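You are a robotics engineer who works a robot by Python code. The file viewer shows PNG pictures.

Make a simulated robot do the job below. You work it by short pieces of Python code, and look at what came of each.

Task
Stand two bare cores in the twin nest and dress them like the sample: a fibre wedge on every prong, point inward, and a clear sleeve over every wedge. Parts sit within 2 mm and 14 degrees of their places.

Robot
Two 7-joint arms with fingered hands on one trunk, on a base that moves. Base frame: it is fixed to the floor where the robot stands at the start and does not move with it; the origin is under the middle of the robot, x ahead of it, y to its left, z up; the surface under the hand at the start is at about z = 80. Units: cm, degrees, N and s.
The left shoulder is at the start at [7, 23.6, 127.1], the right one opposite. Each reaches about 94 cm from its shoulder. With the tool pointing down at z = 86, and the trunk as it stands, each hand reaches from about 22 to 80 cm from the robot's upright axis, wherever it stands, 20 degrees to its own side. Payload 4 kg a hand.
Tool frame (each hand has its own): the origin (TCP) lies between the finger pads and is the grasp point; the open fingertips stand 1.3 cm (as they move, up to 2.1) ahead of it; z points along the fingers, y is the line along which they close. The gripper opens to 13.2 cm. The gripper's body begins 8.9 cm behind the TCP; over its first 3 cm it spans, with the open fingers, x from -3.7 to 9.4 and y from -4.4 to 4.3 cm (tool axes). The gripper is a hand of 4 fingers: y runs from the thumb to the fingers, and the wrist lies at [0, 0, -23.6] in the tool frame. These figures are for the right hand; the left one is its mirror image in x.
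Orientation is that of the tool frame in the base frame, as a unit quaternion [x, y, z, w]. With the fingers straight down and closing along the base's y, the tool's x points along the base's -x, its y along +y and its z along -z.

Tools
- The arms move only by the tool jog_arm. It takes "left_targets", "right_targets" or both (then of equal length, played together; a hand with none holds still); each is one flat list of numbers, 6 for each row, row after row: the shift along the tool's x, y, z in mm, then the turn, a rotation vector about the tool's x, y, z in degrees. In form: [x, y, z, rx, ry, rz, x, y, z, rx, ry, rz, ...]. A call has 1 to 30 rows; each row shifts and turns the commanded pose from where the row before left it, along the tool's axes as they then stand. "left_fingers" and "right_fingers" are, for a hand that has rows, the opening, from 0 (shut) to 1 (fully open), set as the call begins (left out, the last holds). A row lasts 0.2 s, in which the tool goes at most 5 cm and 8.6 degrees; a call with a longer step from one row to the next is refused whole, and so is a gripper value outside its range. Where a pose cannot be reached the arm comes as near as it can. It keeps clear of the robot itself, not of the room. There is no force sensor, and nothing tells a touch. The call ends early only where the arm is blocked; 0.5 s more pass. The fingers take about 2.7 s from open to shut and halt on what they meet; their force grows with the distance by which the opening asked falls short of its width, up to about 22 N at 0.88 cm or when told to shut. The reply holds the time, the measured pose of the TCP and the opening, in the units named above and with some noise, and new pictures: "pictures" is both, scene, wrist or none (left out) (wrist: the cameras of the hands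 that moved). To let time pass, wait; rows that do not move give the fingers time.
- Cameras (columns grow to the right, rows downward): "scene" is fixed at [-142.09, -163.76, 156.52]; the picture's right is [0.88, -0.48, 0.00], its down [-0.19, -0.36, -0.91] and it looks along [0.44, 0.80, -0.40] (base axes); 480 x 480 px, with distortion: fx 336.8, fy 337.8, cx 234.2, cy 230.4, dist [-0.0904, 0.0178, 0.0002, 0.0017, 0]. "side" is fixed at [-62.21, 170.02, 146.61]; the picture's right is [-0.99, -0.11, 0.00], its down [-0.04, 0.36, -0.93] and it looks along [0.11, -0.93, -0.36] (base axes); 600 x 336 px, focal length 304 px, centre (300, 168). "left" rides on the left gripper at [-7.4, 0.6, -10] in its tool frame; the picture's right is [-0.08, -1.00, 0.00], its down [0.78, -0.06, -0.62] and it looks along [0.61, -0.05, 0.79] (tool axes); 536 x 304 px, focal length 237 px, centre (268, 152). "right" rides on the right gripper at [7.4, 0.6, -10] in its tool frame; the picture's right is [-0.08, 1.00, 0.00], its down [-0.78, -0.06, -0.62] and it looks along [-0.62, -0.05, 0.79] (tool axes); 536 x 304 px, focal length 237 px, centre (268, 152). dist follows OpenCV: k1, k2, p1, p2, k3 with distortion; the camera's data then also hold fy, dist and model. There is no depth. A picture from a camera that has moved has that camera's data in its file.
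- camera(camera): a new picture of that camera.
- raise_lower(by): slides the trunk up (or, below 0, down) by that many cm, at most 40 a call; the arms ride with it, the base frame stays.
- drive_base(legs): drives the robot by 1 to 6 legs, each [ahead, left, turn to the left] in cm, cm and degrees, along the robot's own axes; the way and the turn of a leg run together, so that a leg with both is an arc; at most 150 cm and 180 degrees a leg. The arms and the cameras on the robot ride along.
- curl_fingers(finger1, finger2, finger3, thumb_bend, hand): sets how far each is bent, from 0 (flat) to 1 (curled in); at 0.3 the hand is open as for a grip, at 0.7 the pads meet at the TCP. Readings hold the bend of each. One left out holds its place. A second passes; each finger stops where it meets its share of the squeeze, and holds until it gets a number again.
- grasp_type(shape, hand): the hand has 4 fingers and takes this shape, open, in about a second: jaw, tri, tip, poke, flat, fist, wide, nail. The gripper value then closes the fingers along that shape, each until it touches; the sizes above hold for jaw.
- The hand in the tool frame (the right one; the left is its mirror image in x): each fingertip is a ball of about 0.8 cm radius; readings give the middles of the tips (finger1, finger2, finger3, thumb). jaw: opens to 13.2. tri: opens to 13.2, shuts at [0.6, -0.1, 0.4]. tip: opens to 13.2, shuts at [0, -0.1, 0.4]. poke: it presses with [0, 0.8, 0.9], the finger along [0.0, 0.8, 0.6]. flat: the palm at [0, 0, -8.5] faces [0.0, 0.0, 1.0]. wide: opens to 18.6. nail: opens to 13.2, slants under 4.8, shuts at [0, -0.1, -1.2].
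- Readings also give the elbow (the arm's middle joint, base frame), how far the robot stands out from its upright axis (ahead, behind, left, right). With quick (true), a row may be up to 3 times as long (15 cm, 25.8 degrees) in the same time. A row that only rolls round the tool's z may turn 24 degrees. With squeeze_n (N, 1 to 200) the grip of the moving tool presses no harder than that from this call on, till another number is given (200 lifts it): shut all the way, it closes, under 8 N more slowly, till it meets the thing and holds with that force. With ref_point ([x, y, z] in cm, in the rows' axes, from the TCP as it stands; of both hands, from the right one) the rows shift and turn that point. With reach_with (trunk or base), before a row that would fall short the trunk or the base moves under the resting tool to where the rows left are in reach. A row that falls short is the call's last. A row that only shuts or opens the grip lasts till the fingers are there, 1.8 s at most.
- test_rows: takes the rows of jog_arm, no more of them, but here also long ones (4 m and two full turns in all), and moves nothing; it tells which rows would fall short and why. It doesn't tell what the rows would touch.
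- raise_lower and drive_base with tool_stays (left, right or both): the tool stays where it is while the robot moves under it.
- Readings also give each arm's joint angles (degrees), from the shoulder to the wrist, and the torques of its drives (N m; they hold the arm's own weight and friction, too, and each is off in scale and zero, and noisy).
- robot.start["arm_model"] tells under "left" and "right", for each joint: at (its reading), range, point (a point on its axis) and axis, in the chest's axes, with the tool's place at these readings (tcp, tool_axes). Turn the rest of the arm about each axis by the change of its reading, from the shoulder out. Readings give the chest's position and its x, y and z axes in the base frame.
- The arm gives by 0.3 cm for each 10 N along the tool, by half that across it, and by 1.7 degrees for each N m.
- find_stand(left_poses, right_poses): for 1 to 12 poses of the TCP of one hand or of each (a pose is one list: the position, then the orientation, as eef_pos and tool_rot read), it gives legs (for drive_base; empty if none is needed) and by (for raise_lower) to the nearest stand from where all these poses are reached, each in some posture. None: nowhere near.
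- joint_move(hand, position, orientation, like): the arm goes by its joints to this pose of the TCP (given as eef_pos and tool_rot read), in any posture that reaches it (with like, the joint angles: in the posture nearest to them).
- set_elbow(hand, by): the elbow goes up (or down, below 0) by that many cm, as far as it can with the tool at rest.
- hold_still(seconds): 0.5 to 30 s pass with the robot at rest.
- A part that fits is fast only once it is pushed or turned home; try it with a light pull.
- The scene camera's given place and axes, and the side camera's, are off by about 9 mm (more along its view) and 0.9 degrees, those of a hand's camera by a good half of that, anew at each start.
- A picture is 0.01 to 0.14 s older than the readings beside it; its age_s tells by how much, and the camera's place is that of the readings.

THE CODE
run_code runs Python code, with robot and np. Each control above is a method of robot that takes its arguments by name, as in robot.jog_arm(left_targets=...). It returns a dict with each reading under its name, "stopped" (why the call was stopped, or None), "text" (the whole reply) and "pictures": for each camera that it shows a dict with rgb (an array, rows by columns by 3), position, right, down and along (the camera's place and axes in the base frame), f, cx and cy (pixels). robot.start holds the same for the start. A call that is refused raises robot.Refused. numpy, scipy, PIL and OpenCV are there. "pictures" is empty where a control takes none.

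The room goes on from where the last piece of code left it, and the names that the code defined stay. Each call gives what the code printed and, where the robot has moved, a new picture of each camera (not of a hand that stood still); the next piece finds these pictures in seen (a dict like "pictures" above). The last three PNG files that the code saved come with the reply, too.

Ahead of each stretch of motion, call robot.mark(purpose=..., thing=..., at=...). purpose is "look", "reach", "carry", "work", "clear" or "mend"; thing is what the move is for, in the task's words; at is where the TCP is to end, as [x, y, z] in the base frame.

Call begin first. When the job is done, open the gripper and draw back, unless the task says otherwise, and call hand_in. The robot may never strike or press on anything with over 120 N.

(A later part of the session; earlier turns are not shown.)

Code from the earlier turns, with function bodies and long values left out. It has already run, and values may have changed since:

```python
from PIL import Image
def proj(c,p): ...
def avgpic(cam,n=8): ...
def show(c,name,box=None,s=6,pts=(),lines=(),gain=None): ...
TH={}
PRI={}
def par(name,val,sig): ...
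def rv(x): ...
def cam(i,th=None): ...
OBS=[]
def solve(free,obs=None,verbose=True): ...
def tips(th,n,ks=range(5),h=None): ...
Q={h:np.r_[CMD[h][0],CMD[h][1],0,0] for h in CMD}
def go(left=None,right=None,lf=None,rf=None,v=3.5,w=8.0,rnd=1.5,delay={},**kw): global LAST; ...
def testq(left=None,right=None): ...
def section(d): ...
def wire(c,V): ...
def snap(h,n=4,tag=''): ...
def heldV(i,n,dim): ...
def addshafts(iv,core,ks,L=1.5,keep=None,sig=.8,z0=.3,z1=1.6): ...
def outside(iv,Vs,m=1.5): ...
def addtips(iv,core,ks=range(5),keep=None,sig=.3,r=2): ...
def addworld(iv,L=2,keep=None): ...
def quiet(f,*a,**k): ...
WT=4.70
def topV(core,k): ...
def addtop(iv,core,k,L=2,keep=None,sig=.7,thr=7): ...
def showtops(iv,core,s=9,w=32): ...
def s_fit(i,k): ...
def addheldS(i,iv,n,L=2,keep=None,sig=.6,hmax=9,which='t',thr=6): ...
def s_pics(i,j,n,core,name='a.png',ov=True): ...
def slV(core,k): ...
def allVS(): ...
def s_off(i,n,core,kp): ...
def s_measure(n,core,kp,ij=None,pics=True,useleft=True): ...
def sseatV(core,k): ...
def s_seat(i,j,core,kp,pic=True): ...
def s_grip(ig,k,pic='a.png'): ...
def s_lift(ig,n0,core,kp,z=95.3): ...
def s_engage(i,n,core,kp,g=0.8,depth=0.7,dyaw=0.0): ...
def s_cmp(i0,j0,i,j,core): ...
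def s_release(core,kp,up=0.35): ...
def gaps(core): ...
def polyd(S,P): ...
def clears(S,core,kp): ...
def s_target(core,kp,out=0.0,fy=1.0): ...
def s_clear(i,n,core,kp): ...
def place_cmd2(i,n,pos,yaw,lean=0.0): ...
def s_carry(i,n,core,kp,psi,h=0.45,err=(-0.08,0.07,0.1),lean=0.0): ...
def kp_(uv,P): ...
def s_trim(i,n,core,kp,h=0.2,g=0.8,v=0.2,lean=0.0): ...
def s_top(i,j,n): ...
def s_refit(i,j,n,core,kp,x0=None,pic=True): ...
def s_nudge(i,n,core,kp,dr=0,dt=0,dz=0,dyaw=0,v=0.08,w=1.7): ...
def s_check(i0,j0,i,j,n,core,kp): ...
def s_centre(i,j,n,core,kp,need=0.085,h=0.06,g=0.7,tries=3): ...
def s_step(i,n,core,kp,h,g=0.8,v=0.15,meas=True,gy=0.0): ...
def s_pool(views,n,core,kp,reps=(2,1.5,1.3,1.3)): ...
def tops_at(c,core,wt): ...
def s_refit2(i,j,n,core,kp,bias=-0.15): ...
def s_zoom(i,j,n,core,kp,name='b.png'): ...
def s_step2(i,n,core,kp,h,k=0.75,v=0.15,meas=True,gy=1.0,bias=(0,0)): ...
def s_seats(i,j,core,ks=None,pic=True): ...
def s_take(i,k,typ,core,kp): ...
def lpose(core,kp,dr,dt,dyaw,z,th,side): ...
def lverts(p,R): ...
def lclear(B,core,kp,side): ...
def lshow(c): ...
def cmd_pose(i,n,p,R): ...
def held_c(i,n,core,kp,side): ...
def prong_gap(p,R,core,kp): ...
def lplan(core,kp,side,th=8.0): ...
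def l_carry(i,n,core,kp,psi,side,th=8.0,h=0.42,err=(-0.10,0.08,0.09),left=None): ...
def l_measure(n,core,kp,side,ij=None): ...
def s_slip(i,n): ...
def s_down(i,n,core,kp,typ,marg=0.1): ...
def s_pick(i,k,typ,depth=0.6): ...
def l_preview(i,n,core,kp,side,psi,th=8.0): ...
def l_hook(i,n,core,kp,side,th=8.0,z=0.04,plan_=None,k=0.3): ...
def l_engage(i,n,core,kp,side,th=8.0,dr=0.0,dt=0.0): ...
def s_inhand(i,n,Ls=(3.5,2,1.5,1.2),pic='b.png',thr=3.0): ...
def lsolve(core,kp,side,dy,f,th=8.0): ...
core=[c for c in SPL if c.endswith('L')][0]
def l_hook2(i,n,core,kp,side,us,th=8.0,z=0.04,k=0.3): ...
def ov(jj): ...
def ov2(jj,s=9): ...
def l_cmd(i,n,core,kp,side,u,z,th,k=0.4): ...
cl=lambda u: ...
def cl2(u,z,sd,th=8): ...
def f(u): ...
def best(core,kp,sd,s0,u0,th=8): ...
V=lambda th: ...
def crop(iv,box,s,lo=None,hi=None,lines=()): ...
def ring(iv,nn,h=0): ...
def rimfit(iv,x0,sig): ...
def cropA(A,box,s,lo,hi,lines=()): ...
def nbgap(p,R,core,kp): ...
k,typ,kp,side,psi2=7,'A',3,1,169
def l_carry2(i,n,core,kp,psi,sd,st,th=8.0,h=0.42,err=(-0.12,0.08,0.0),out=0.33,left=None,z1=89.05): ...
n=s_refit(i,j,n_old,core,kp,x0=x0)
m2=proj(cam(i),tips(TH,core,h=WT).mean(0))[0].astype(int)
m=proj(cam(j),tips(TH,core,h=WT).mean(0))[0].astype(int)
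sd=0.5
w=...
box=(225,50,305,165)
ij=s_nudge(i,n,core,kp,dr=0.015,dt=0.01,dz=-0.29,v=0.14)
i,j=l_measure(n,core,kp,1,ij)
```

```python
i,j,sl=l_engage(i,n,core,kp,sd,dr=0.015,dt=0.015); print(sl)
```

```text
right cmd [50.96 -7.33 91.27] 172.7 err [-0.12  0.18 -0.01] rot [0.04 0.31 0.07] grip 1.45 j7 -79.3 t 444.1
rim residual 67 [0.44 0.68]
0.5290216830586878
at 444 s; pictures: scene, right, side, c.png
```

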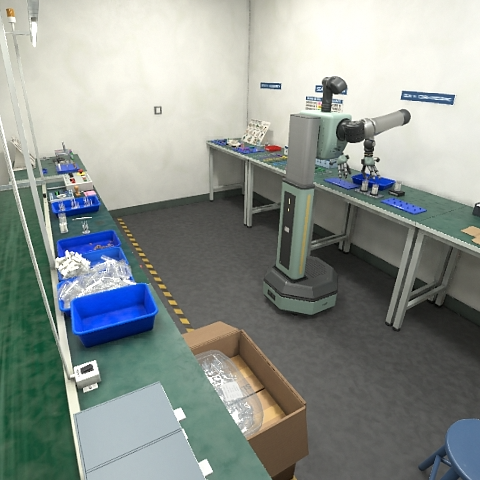

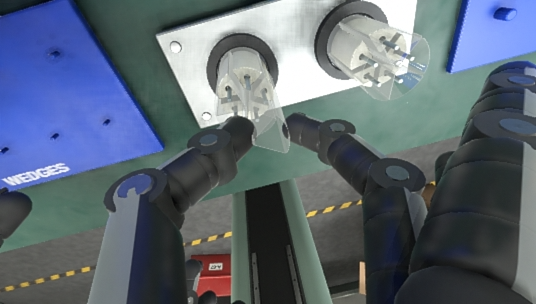

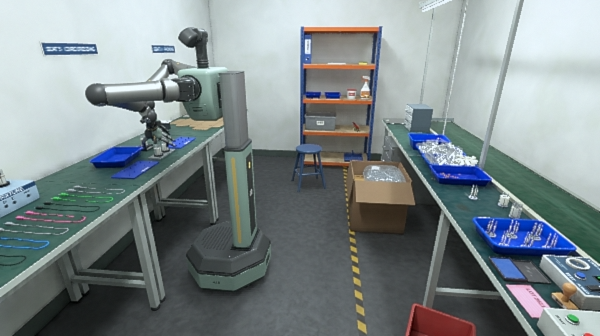

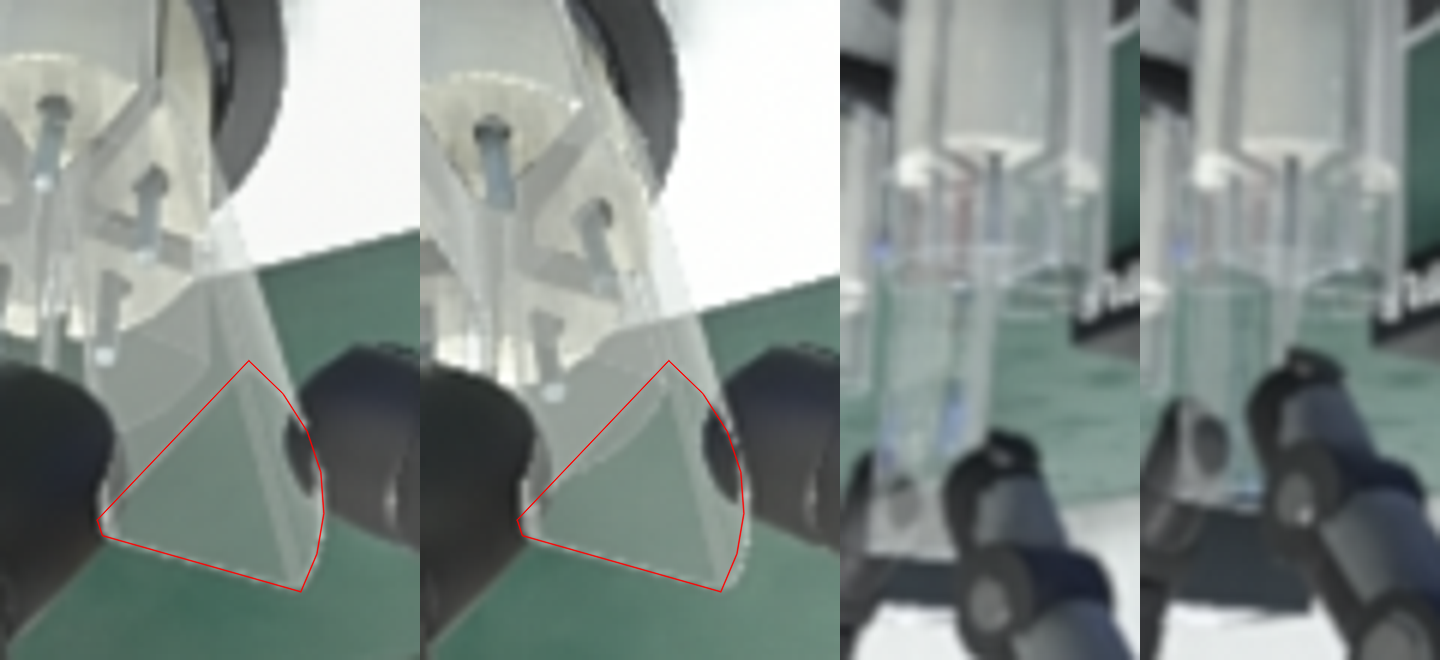

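```python
i2,sl=s_down(i,n,core,kp,typ,marg=0.15); print(sl)
i,j=s_release(core,kp); s_seat(i,j,core,kp,pic=False); s_seats(i,j,core); print(gaps(core))
```

```text
bottom above disc 2.319692596602124
right cmd [50.96 -7.33 89.9 ] 172.7 err [-0.21  0.23  0.01] rot [0.04 0.31 0.07] grip 1.45 j7 -79.6 t 445.2
rim residual 59 [0.62 0.89]
0.6731460921792122
right cmd [50.96 -7.33 90.25] 172.7 err [-0.16  0.2  -0.03] rot [0.04 0.31 0.07] grip 2.68 j7 -79.6 t 448.9
core [51.011, -6.213, 81.546, 54.299] seat [-0.02, 0.02, 0.11, 0.74, -0.04, -0.01] +- [0.07, 0.07, 0.02, 0.84, 0.64, 0.6] top z 88.22 (43, 0.4740304581103348) (26, 0.3093883479298631)
[[0.1, 0.09, -0.9], [0.07, -0.04, -0.99], [0.05, 0.01, -0.24], [0.12, 0.05, 0.87], [0.16, -0.01, -3.38]]
ucoreL1 [-0.03, -0.04, 0.1, -3.13, -0.75, 0.03] top z 88.22 [13.    0.41] [34.    0.51]
ucoreL2 [0.01, 0.03, 0.1, -0.24, -0.39, -0.02] top z 88.22 [54.    0.37] [26.    0.41]
ucoreL4 [0.03, -0.03, 0.07, -0.53, 0.13, -0.27] top z 88.19 [47.    0.49] [13.    0.59]
ucoreL0 [-0.05, 0.01, 0.1, -1.23, -0.56, -0.54] top z 88.21 [30.   0.3] [19.    0.39]
ucoreL3 [-0.02, 0.02, 0.11, 0.76, -0.04, -0.01] top z 88.22 [43.    0.47] [26.    0.31]
[[0.24, 0.25], [0.38, 0.36], [0.41, 0.38], [0.32, 0.42], [0.53, 0.47]]
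at 449 s; pictures: scene, right, side, b.png, c.png
```

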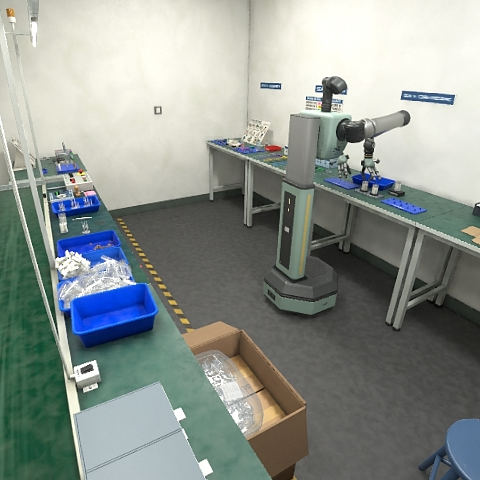

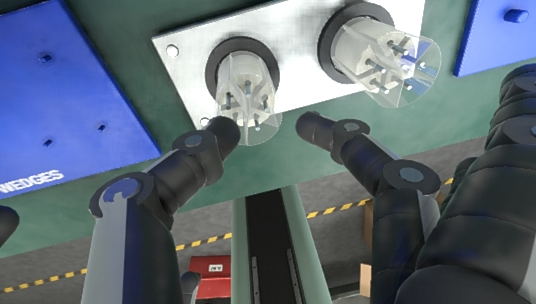

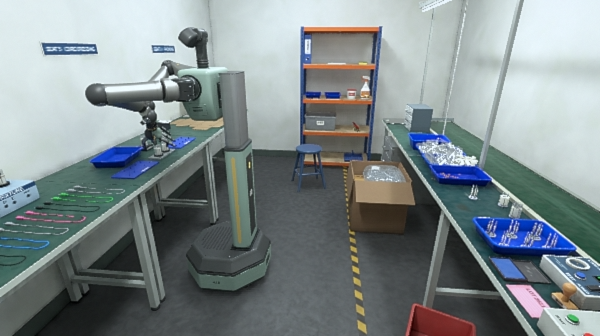

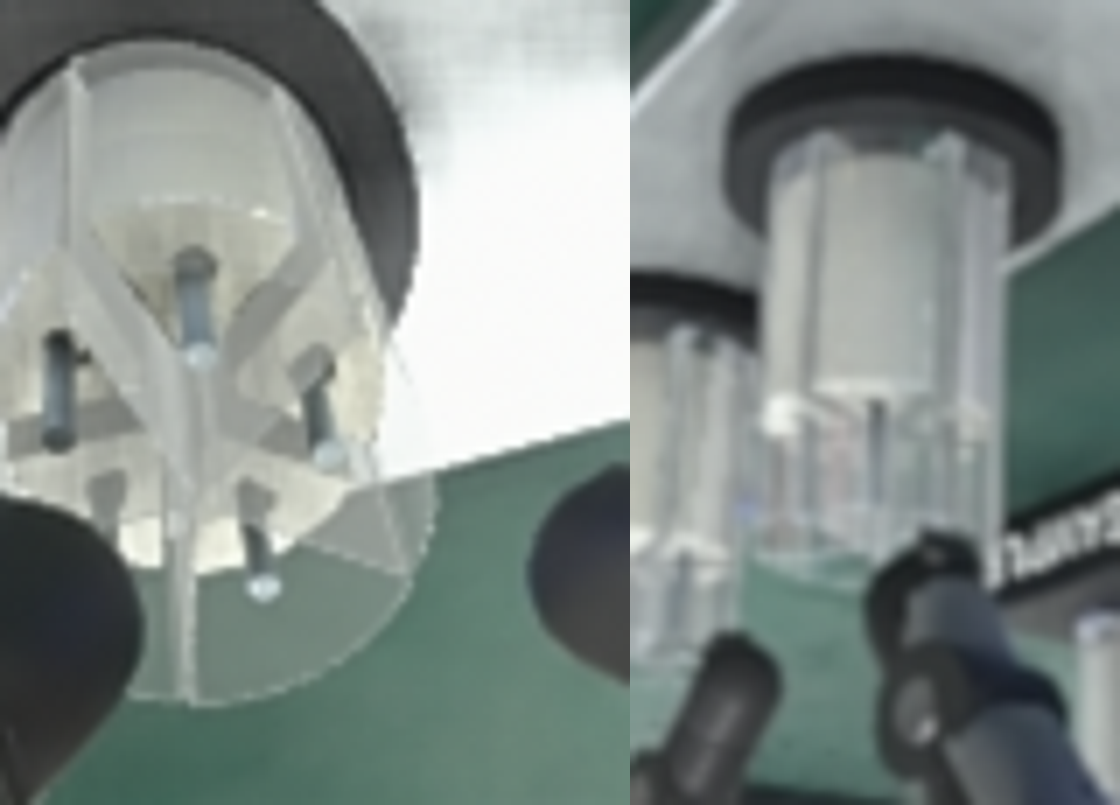

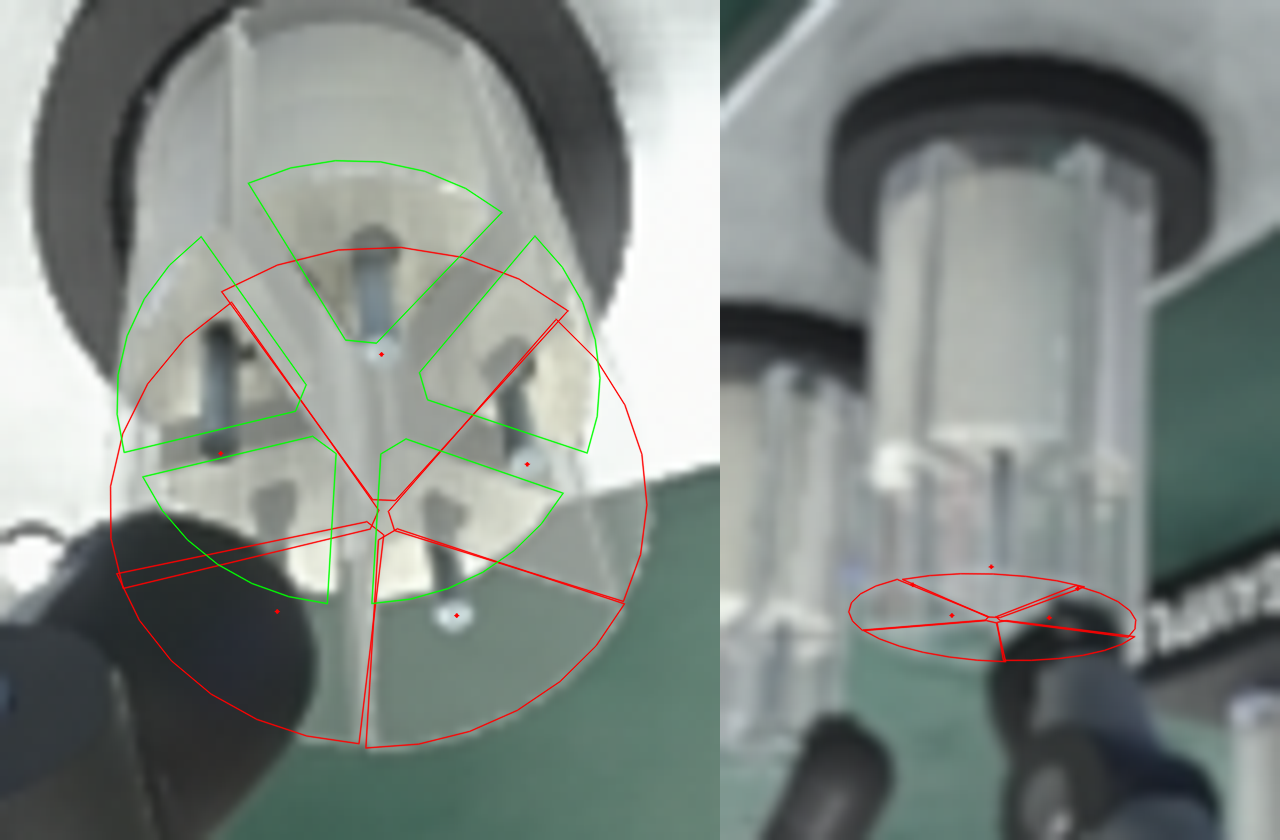

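```python
q=Q['right'].copy(); q1=q.copy(); q1[2]+=2.0; q2=np.array([q[0]-1.0,q[1]-3.0,97.0,172,0,0])
print(testq(right=[q1,q2]))
robot.mark(purpose='clear',thing='clear sleeve',at=[float(x) for x in q2[:3]])
go(right=[(q1,1.2),q2],v=2.5,rnd=1.5,rf=0.6)
i,j=snap('right',16),snap('left',16)
for rep,L in enumerate((3.5,2,1.5)):
    Vs=allVS(); addworld(i,L,outside(i,Vs)); addworld(j,L,outside(j,Vs)); solve(['v%d'%i,'v%d'%j],obs=[o for o in OBS if o['view'] in (i,j)],verbose=False)
c0=np.array([51.1,-10.7,85.5]); m2=proj(cam(i),[c0])[0].astype(int); m=proj(cam(j),[c0])[0].astype(int)
show(cam(i),'a.png',(m2[0]-85,max(0,m2[1]-50),m2[0]+85,m2[1]+45),9)
show(cam(j),'b.png',(m[0]-55,m[1]-55,m[0]+105,m[1]+45),9)
```

```text
every row is in reach
right cmd [ 49.96 -10.33  97.  ] 172.0 err [-0.03  0.31 -0.09] rot [ 0.13  0.22 -0.02] grip 7.88 j7 -80.8 t 450.6
at 451 s; pictures: scene, right, side, a.png, b.png
```

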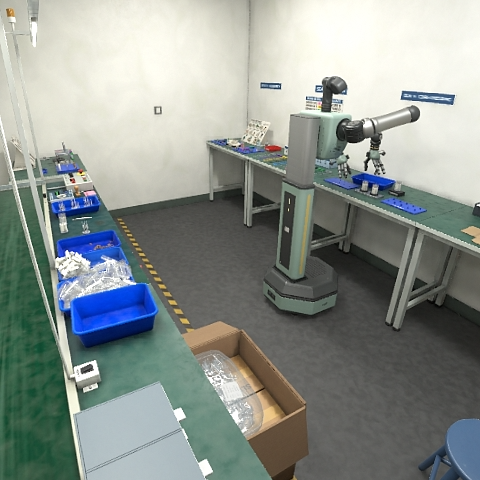

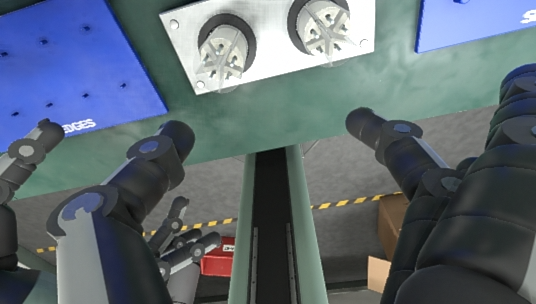

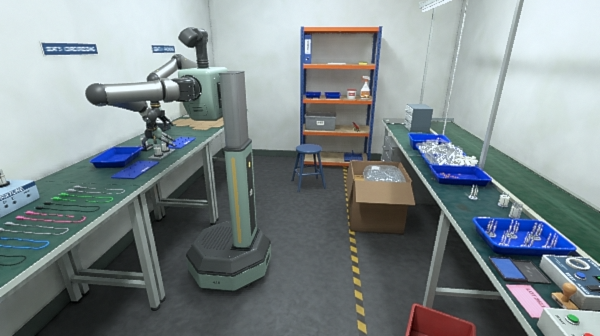

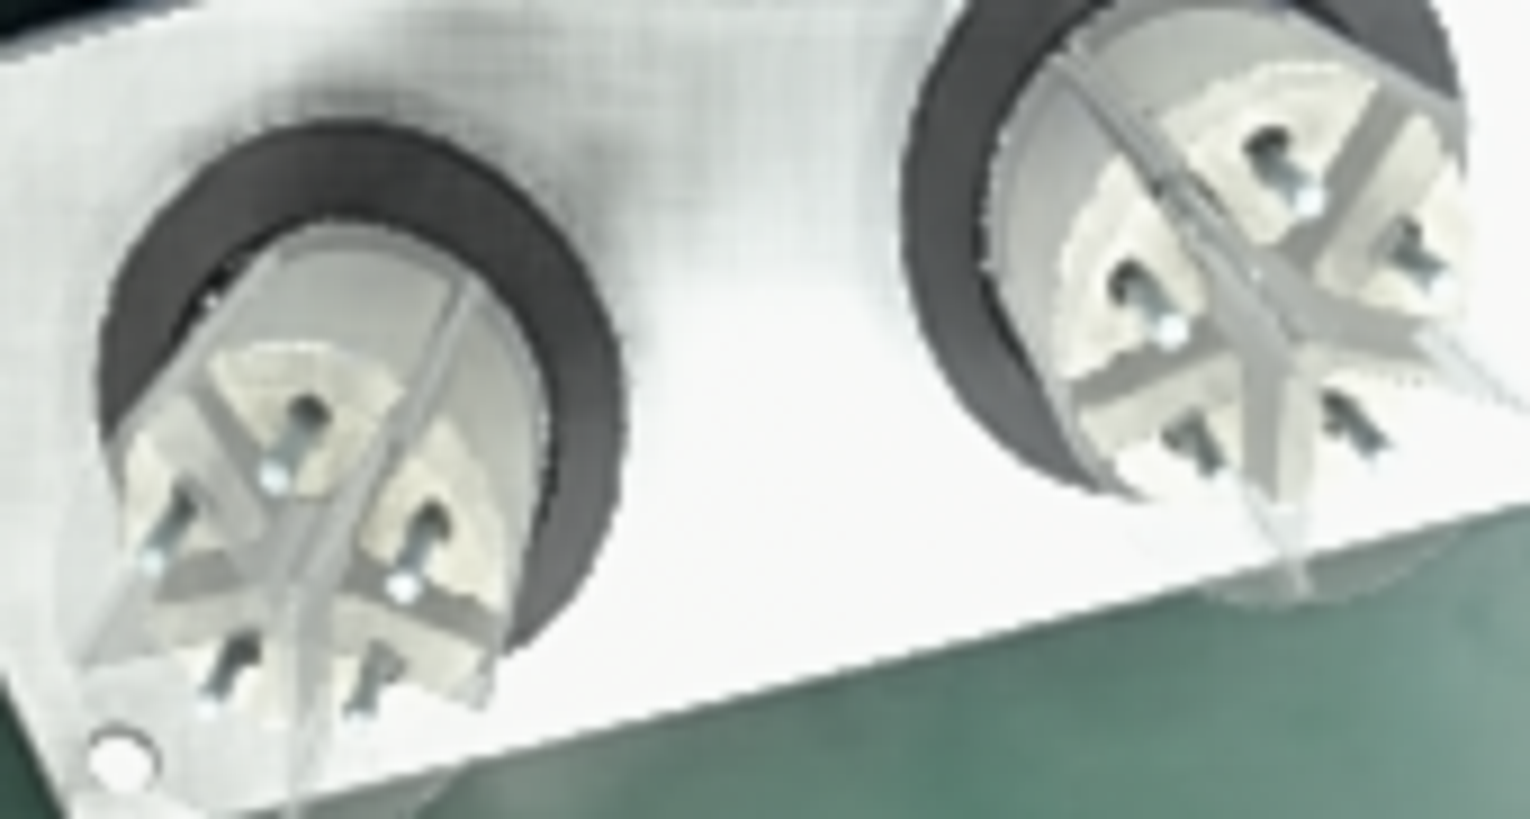

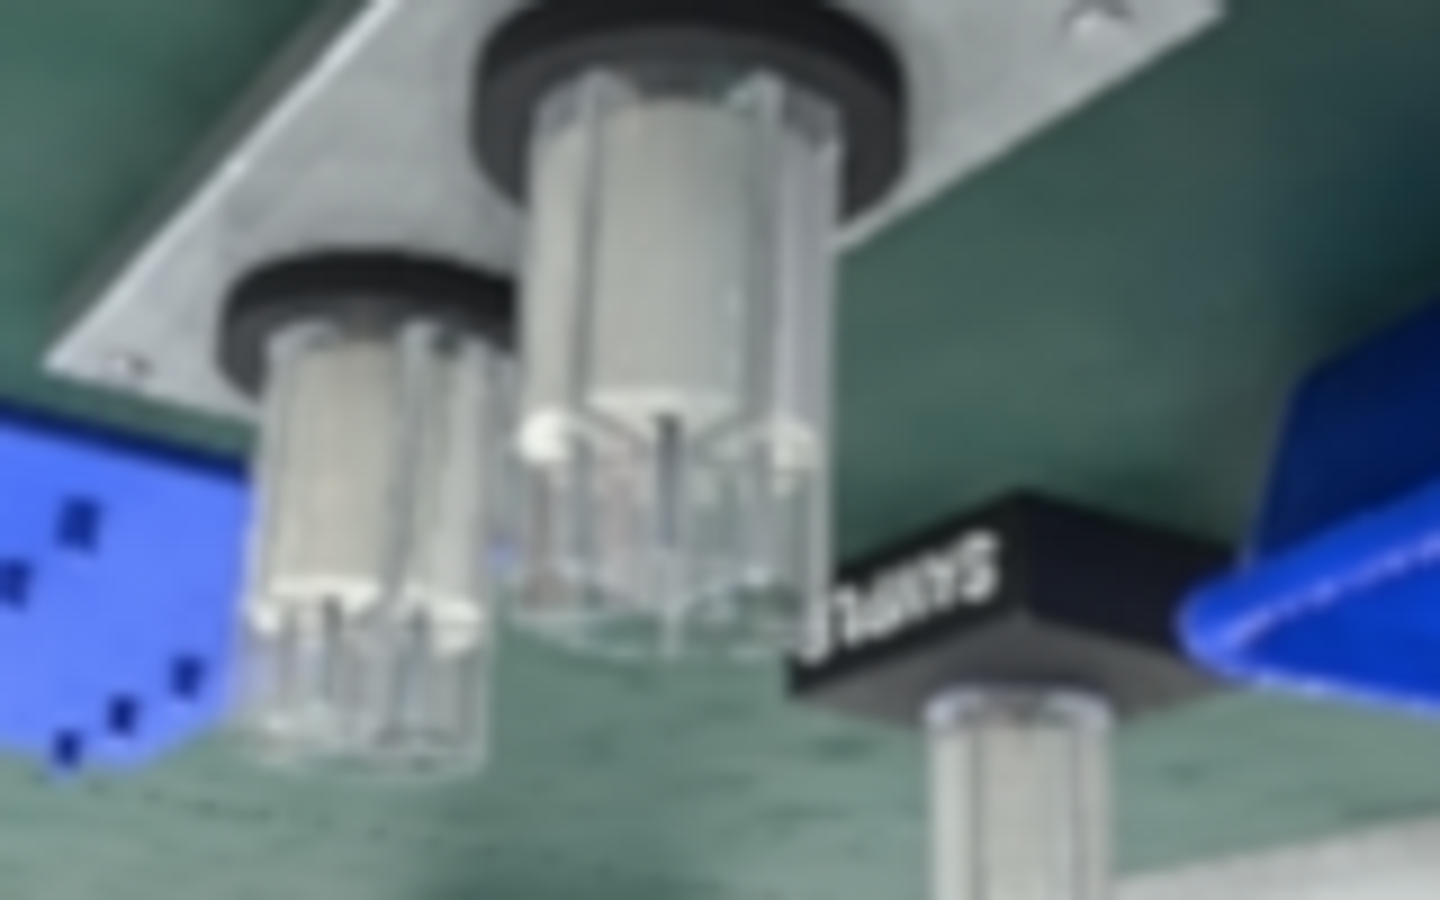

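```python
def ideal(core,k,dz=0.09):
    a=TH[core][3]+72*k; t=tips(TH,core,[k],h=0)[0]; s=section(TH['sdim'])@rv([0,0,a])[:2,:2].T+t[:2]
    return [np.c_[s,np.full(len(s),TH[core][2]+dz+h)] for h in (0,6.57)]
def rings(iv,core,ks=range(5)): return [proj(cam(iv),np.vstack([B,B[:1]])) for k in ks for B in ideal(core,k)]
m=proj(cam(j),tips(TH,core,h=WT).mean(0))[0].astype(int); bx=(m[0]-28,m[1]-46,m[0]+28,m[1]+36)
a=crop(j,bx,12,50,220); b=crop(j,bx,12,50,220,[(r,'red') for r in rings(j,core)]+[(wire(cam(j),topV(core,k)(TH))[1],'lime') for k in range(5)])
Image.fromarray(np.hstack([a,b])).save('b.png')
m2=proj(cam(i),tips(TH,core,h=WT).mean(0))[0].astype(int); bx=(m2[0]-36,m2[1]-42,m2[0]+32,m2[1]+42)
a=crop(i,bx,11,100,250); b=crop(i,bx,11,100,250,[(r,'red') for r in rings(i,core)])
Image.fromarray(np.hstack([a,b])).save('a.png')
print(TH[core],TH['coreR'])
```

```text
[51.01 -6.21 81.55 54.3 ] [ 51.21 -15.23  81.59  67.78]
at 451 s; pictures: b.png, a.png
```

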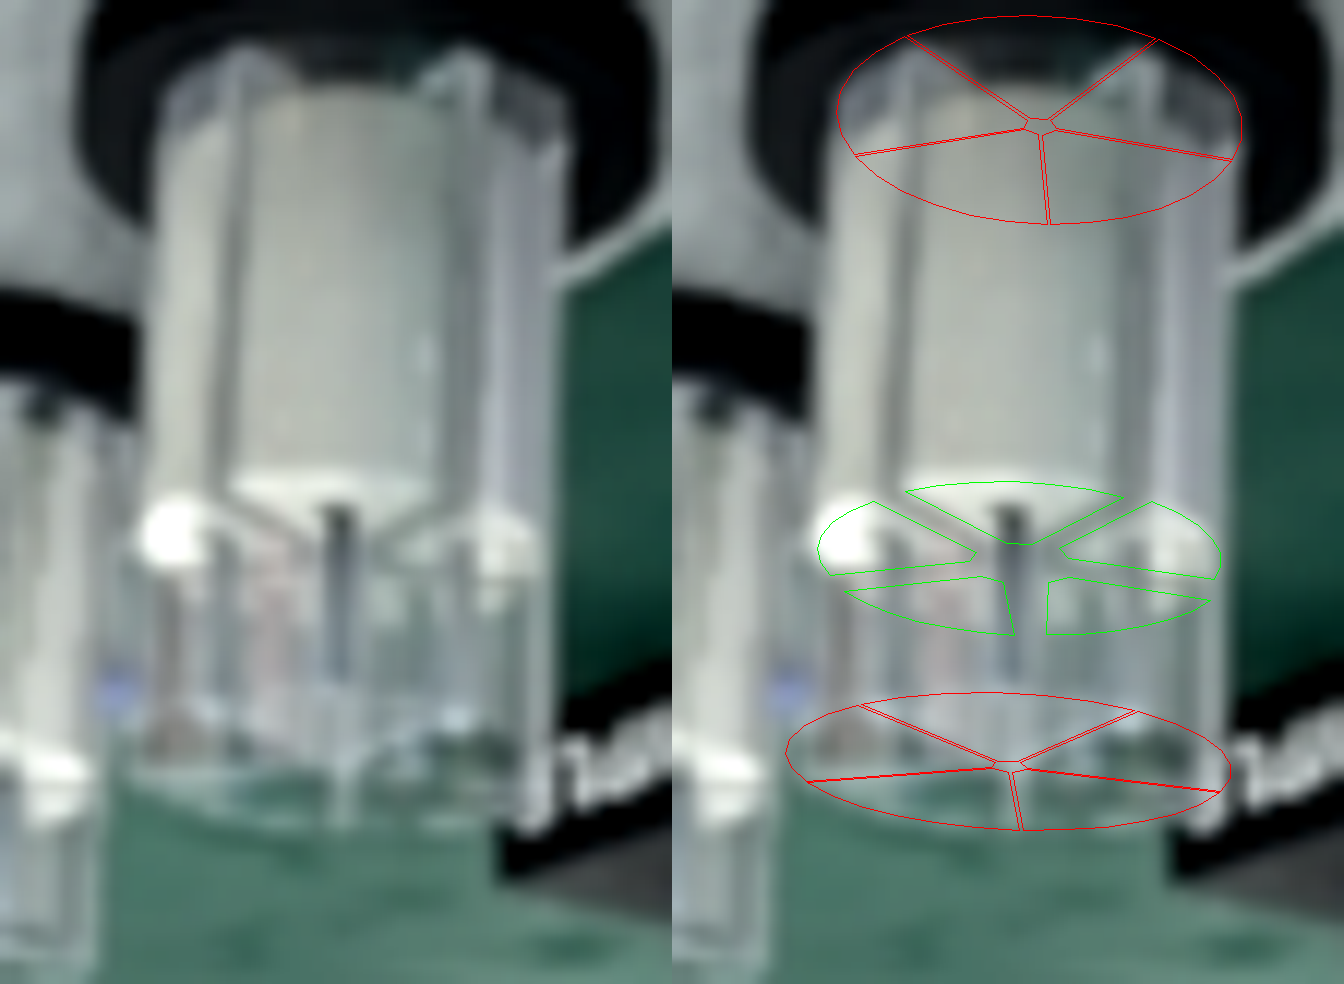

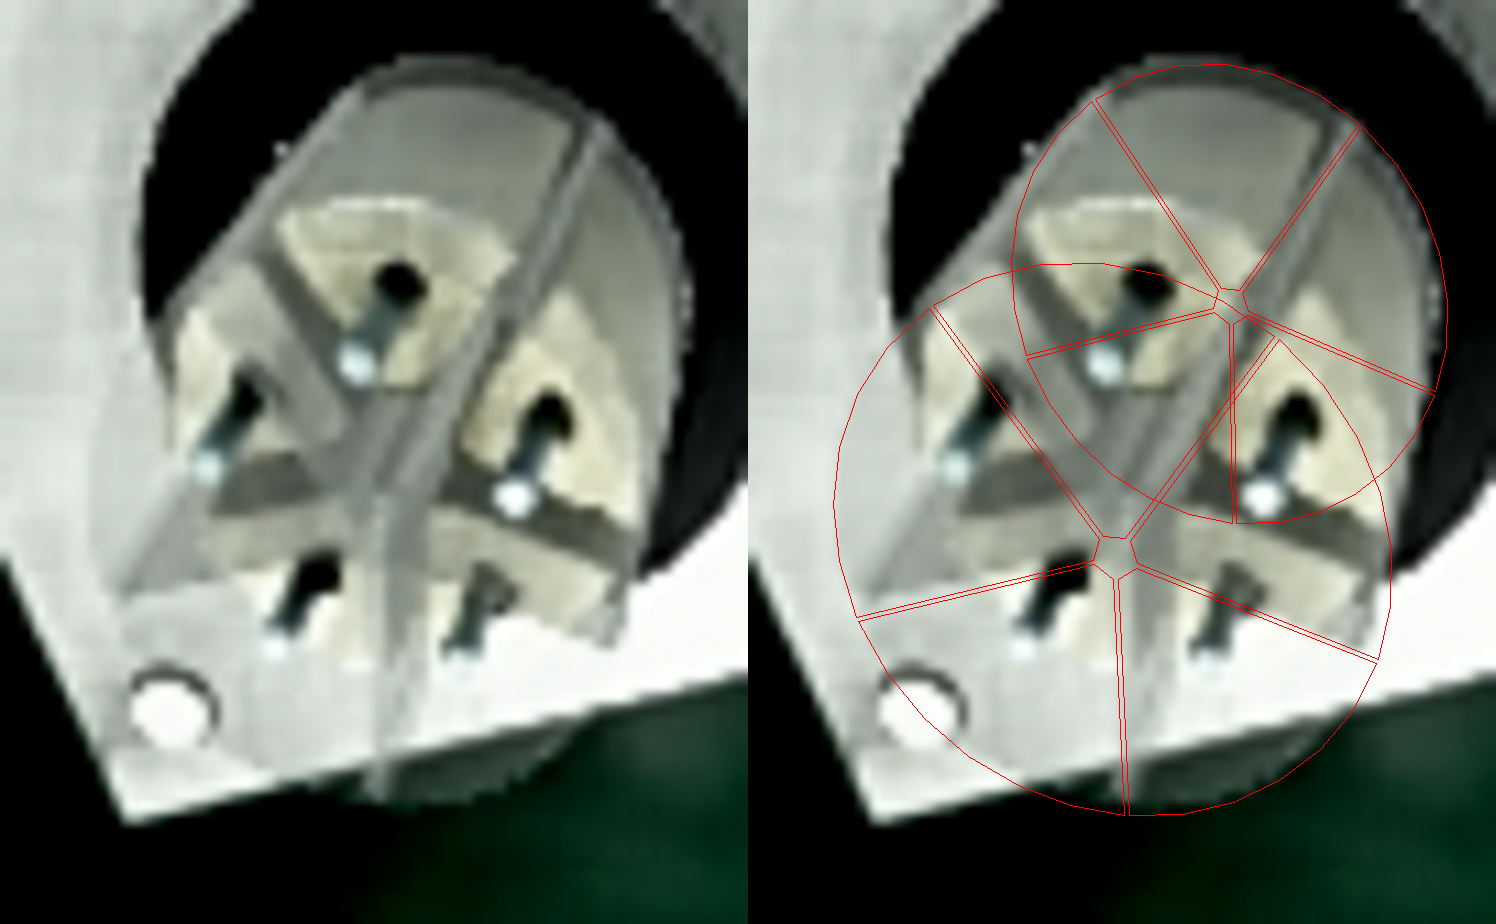

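```python
ims=[]
for c_ in ('coreL','coreR'):
    PRI[c_]=(TH[c_].copy(),np.array([.08,.08,.03,3]))
    for L in (2.5,1.5,1.2):
        addshafts(i,c_,range(5),L=L,z0=.3,z1=1.3); addtips(j,c_) if c_=='coreL' else None
        solve(['v%d'%i,'v%d'%j,c_],obs=[o for o in OBS if o['view'] in (i,j)],verbose=False)
    tn_=['t%s%d'%(c_,k) for k in range(5)]
    for t in tn_: par(t,[0.04,0,0],np.array([.08,.08,5]))
    for L in (2,1.5,1.2):
        for k in range(5): addtop(i,c_,k,L,thr=6)
        solve(tn_,obs=[o for o in OBS if o['view']==i],verbose=False)
    print(c_,np.round(TH[c_],2),'nest',np.round(TH['nest'+c_[-1]],2) if 'nest'+c_[-1] in TH else '')
    print(' wedges r,t,yaw',[np.round(TH[t],2).tolist() for t in tn_])
    s_seats(i,j,c_,pic=False)
    m2=proj(cam(i),tips(TH,c_,h=WT).mean(0))[0].astype(int); bx=(m2[0]-36,max(0,m2[1]-38),m2[0]+36,max(0,m2[1]-38)+78)
    m=proj(cam(j),tips(TH,c_,h=WT).mean(0))[0].astype(int); bj=(m[0]-36,m[1]-46,m[0]+36,m[1]+32)
    ims.append(np.hstack([crop(i,bx,8,100,250,[(r,'red') for r in rings(i,c_)[1::2]]+[(wire(cam(i),topV(c_,k)(TH))[1],'lime') for k in range(5)]),crop(j,bj,8,50,220,[(r,'red') for r in rings(j,c_)]+[(wire(cam(j),topV(c_,k)(TH))[1],'lime') for k in range(5)])]))
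Image.fromarray(np.vstack(ims)).save('a.png')
```

```text
coreL [51.03 -6.18 81.56 53.89] nest [51.07 -6.18]
 wedges r,t,yaw [[0.05, -0.14, 0.16], [-0.01, 0.02, -2.34], [0.08, 0.04, 0.19], [0.14, 0.0, 4.35], [0.13, -0.05, -0.45]]
ucoreL1 [0.01, -0.03, 0.1, 0.81, -0.29, 0.47] top z 88.24 [31.    0.44] [30.    0.35]
ucoreL2 [-0.01, 0.04, 0.09, -0.91, -0.11, -0.52] top z 88.23 [35.    0.42] [26.    0.25]
ucoreL4 [0.02, 0.01, 0.09, 1.22, 0.12, -0.14] top z 88.22 [40.    0.57] [26.    0.23]
ucoreL0 [-0.01, 0.02, 0.12, 0.56, -0.34, -0.04] top z 88.25 [36.    0.44] [28.    0.31]
ucoreL3 [-0.02, -0.04, 0.1, -0.56, 0.16, -0.19] top z 88.23 [36.    0.57] [27.    0.41]
coreR [ 51.19 -15.24  81.59  67.54] nest [ 51.26 -15.19]
 wedges r,t,yaw [[0.14, 0.0, -1.47], [0.05, -0.04, -2.32], [0.06, -0.04, -2.37], [0.06, 0.02, 0.41], [0.12, -0.01, 2.34]]
ucoreR4 [0.0, -0.04, 0.06, 2.0, -0.3, -0.32] top z 88.22 [47.    0.49] [17.    0.34]
ucoreR2 [-0.0, 0.02, -0.03, -4.54, 0.24, -0.46] top z 88.13 [39.    0.47] [18.    0.59]
ucoreR0 [-0.04, 0.0, 0.03, -5.61, -0.03, 0.42] top z 88.19 [40.    0.51] [19.    0.49]
ucoreR3 [-0.02, -0.01, 0.08, -1.13, -0.4, -0.43] top z 88.24 [32.    0.45] [18.    0.41]
ucoreR1 [-0.0, -0.01, -0.04, -0.9, -0.48, 0.64] top z 88.12 [31.    0.39] [18.    0.51]
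at 451 s; pictures: a.png
```

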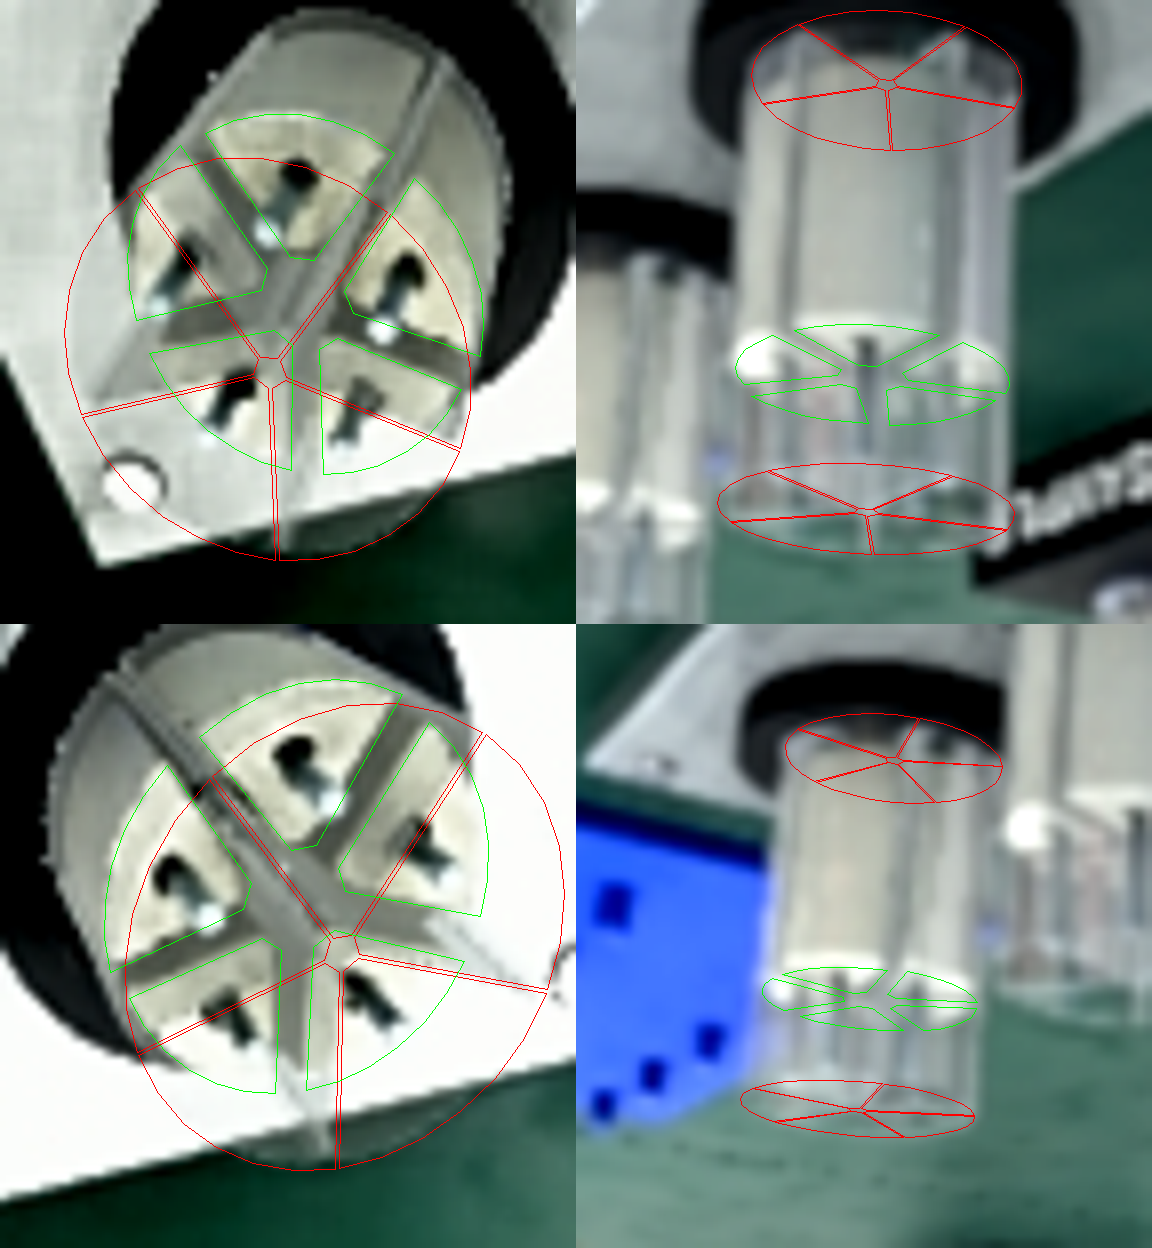

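```python
qr=np.array([46.,-19.,103.,165,0,0]); ql=np.array([41.,13.,101.,120,0,22.])
print(testq(right=[qr]),testq(left=[ql]))
robot.mark(purpose='clear',thing='dressed cores',at=[float(x) for x in qr[:3]])
go(right=[qr],left=[ql],rf=1.0,lf=1.0,v=2.5)
i,j=snap('right',8),snap('left',8)
for h,v in (('r',i),('l',j)):
    m2=proj(cam(v),[[51.1,-10.7,85.]])[0].astype(int); print(m2)
m=proj(cam(j),[[54,-12,85.]])[0].astype(int); show(cam(j),'a.png',(max(0,m[0]-70),max(0,m[1]-45),m[0]+70,m[1]+45),8)
```

```text
every row is in reach left hand would fall short: row 1 (row 1: joint 4 at its end (1 is at the shoulder); short by 8.3 cm and 5.0 degrees; the last pose is in reach with the trunk moved by 10.0 cm; with reach_with the robot looks for a place from which the rows are in reach)
STOPPED None
clock: 452.8
left_eef_pos: [43.05, 8.21, 95.23]
left_tool_rot: [0.844, -0.486, 0.195, 0.115]
left_grip_width: 13.16
left_shape: tip
left_bend: [0.0, 0.3, 0.01, 0.3]
left_fingertips: [[-2.28, 10.34, -1.3], [-0.03, 7.41, 0.6], [2.32, 10.25, -1.29], [0.03, -7.61, 0.32]]
left_joint angles: [67.1, 49.6, -72.2, 144.1, -78.2, -21.8, 26.8]
left_joint torques: [11.15, 3.12, 6.87, 1.64, 0.48, -0.18, 0.01]
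left_elbow: [36.53, 48.01, 118.18]
left hand out of reach, approached as far as the arm can: row 4 (row 4: joint 4 at its end (1 is at the shoulder); short by 2.3 cm and 1.0 degrees)
right_eef_pos: [47.33, -15.35, 100.49]
right_tool_rot: [0.995, -0.105, -0.002, -0.001]
right_grip_width: 13.17
right_shape: tip
right_bend: [0.02, 0.3, 0.01, 0.3]
right_fingertips: [[2.28, 10.19, -1.19], [-0.12, 7.41, 0.46], [-2.24, 10.14, -1.2], [-0.07, -7.6, 0.31]]
right_joint angles: [118.3, 36.3, -114.1, 128.6, -70.7, 13.5, -78.3]
right_joint torques: [14.48, -1.0, 5.98, -3.96, -0.04, -0.13, -0.08]
right_elbow: [40.09, -41.62, 140.15]
left joints allow a turn about the tool's z of: [190.0, -140.0]
right joints allow a turn about the tool's z of: [250.0, -90.0]
trunk travel left (down, up): [-75.0, 19.0]
robot x, y, heading: [6.11, -0.07, 0.0]
stands out: [51.2, 28.8, 55.5, 49.5]
chest position: [6.49, 0.02, 127.11]
chest axes: [[1.0, 0.0, -0.0031], [0.0, 1.0, -0.0001], [0.0031, 0.0001, 1.0]]
Traceback (most recent call last):
  File "code226", line 4, in <module>
    go(right=[qr],left=[ql],rf=1.0,lf=1.0,v=2.5)
    ~~^^^^^^^^^^^^^^^^^^^^^^^^^^^^^^^^^^^^^^^^^^
  File "code24", line 36, in go
    if r['stopped'] or 'short' in r['text']: print('STOPPED',r['stopped']); print(r['text']); raise RuntimeError('stopped')
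                                                                                              ^^^^^^^^^^^^^^^^^^^^^^^^^^^^^
RuntimeError: stopped
at 453 s; pictures: scene, right, left, side
```

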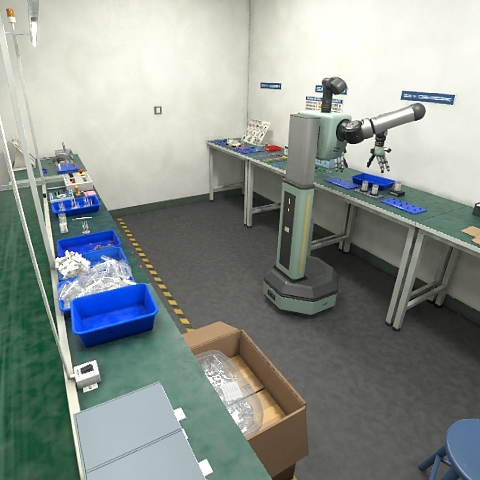

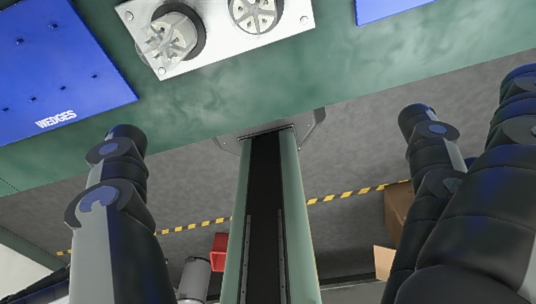

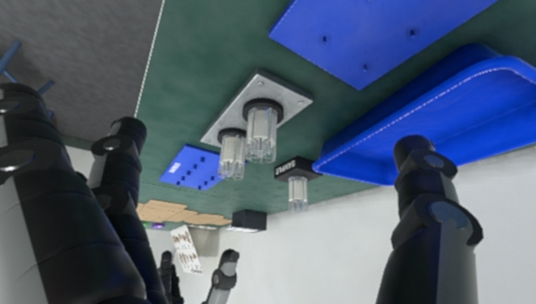

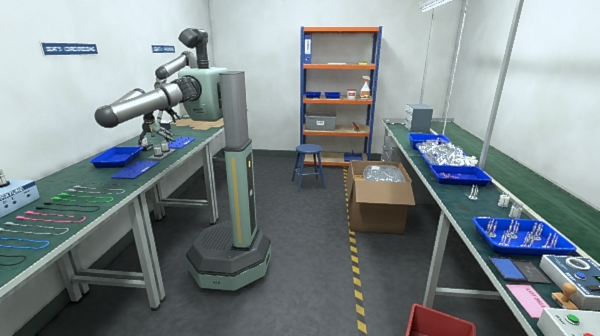

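```python
pl=avgpic('left',12)[0]; pr=avgpic('right',12)[0]
A=Image.fromarray(np.asarray(pl['rgb']).astype(np.uint8)[60:225,190:340]).resize((900,990),Image.BICUBIC).rotate(180); A.save('a.png')
B=Image.fromarray(np.asarray(pr['rgb']).astype(np.uint8)[0:90,105:325]).resize((1320,540),Image.BICUBIC); B.save('b.png')
```

```text
at 453 s; pictures: a.png, b.png
```

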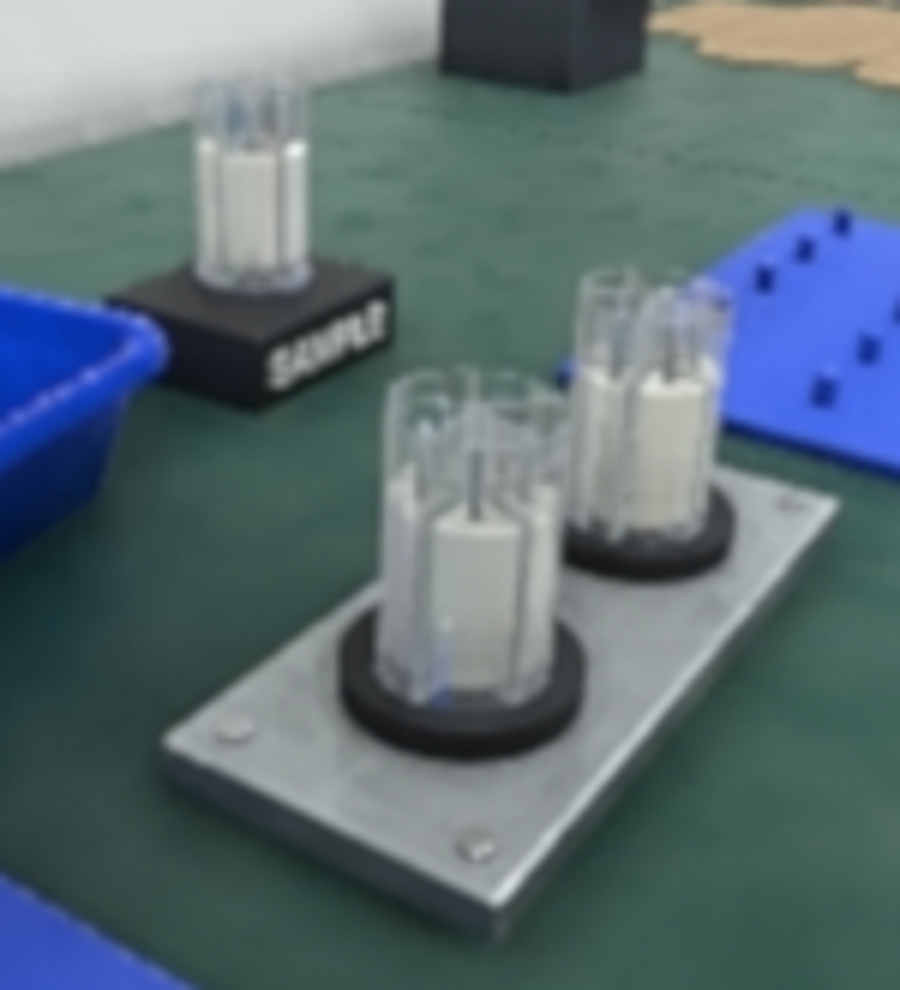

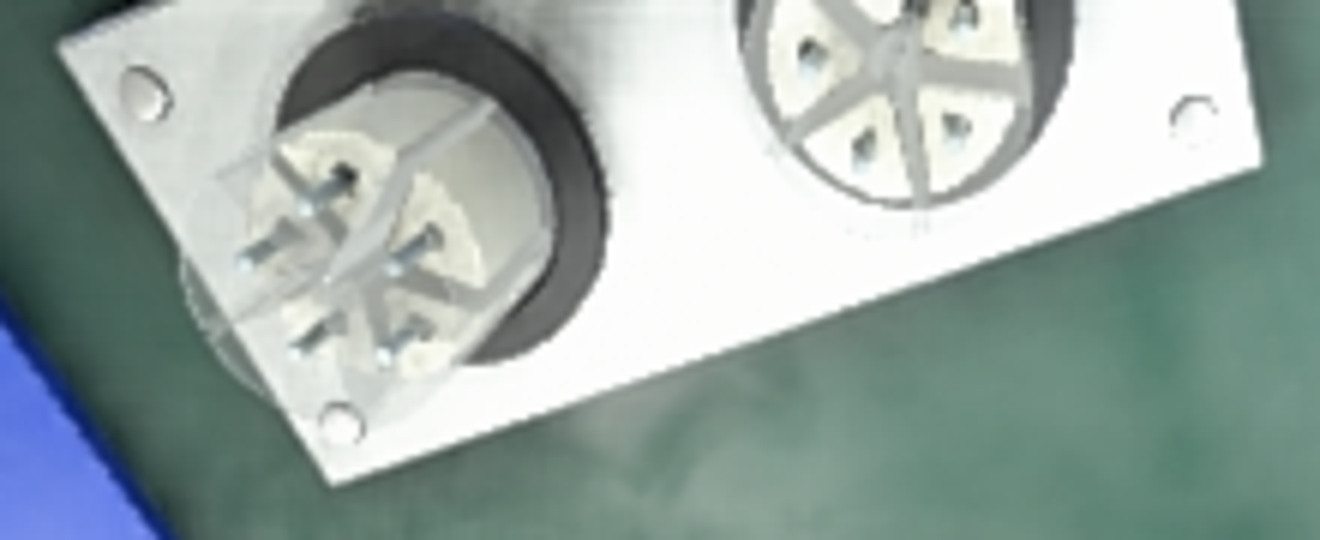

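Request:
hand_in()

```text
Handed in.
```

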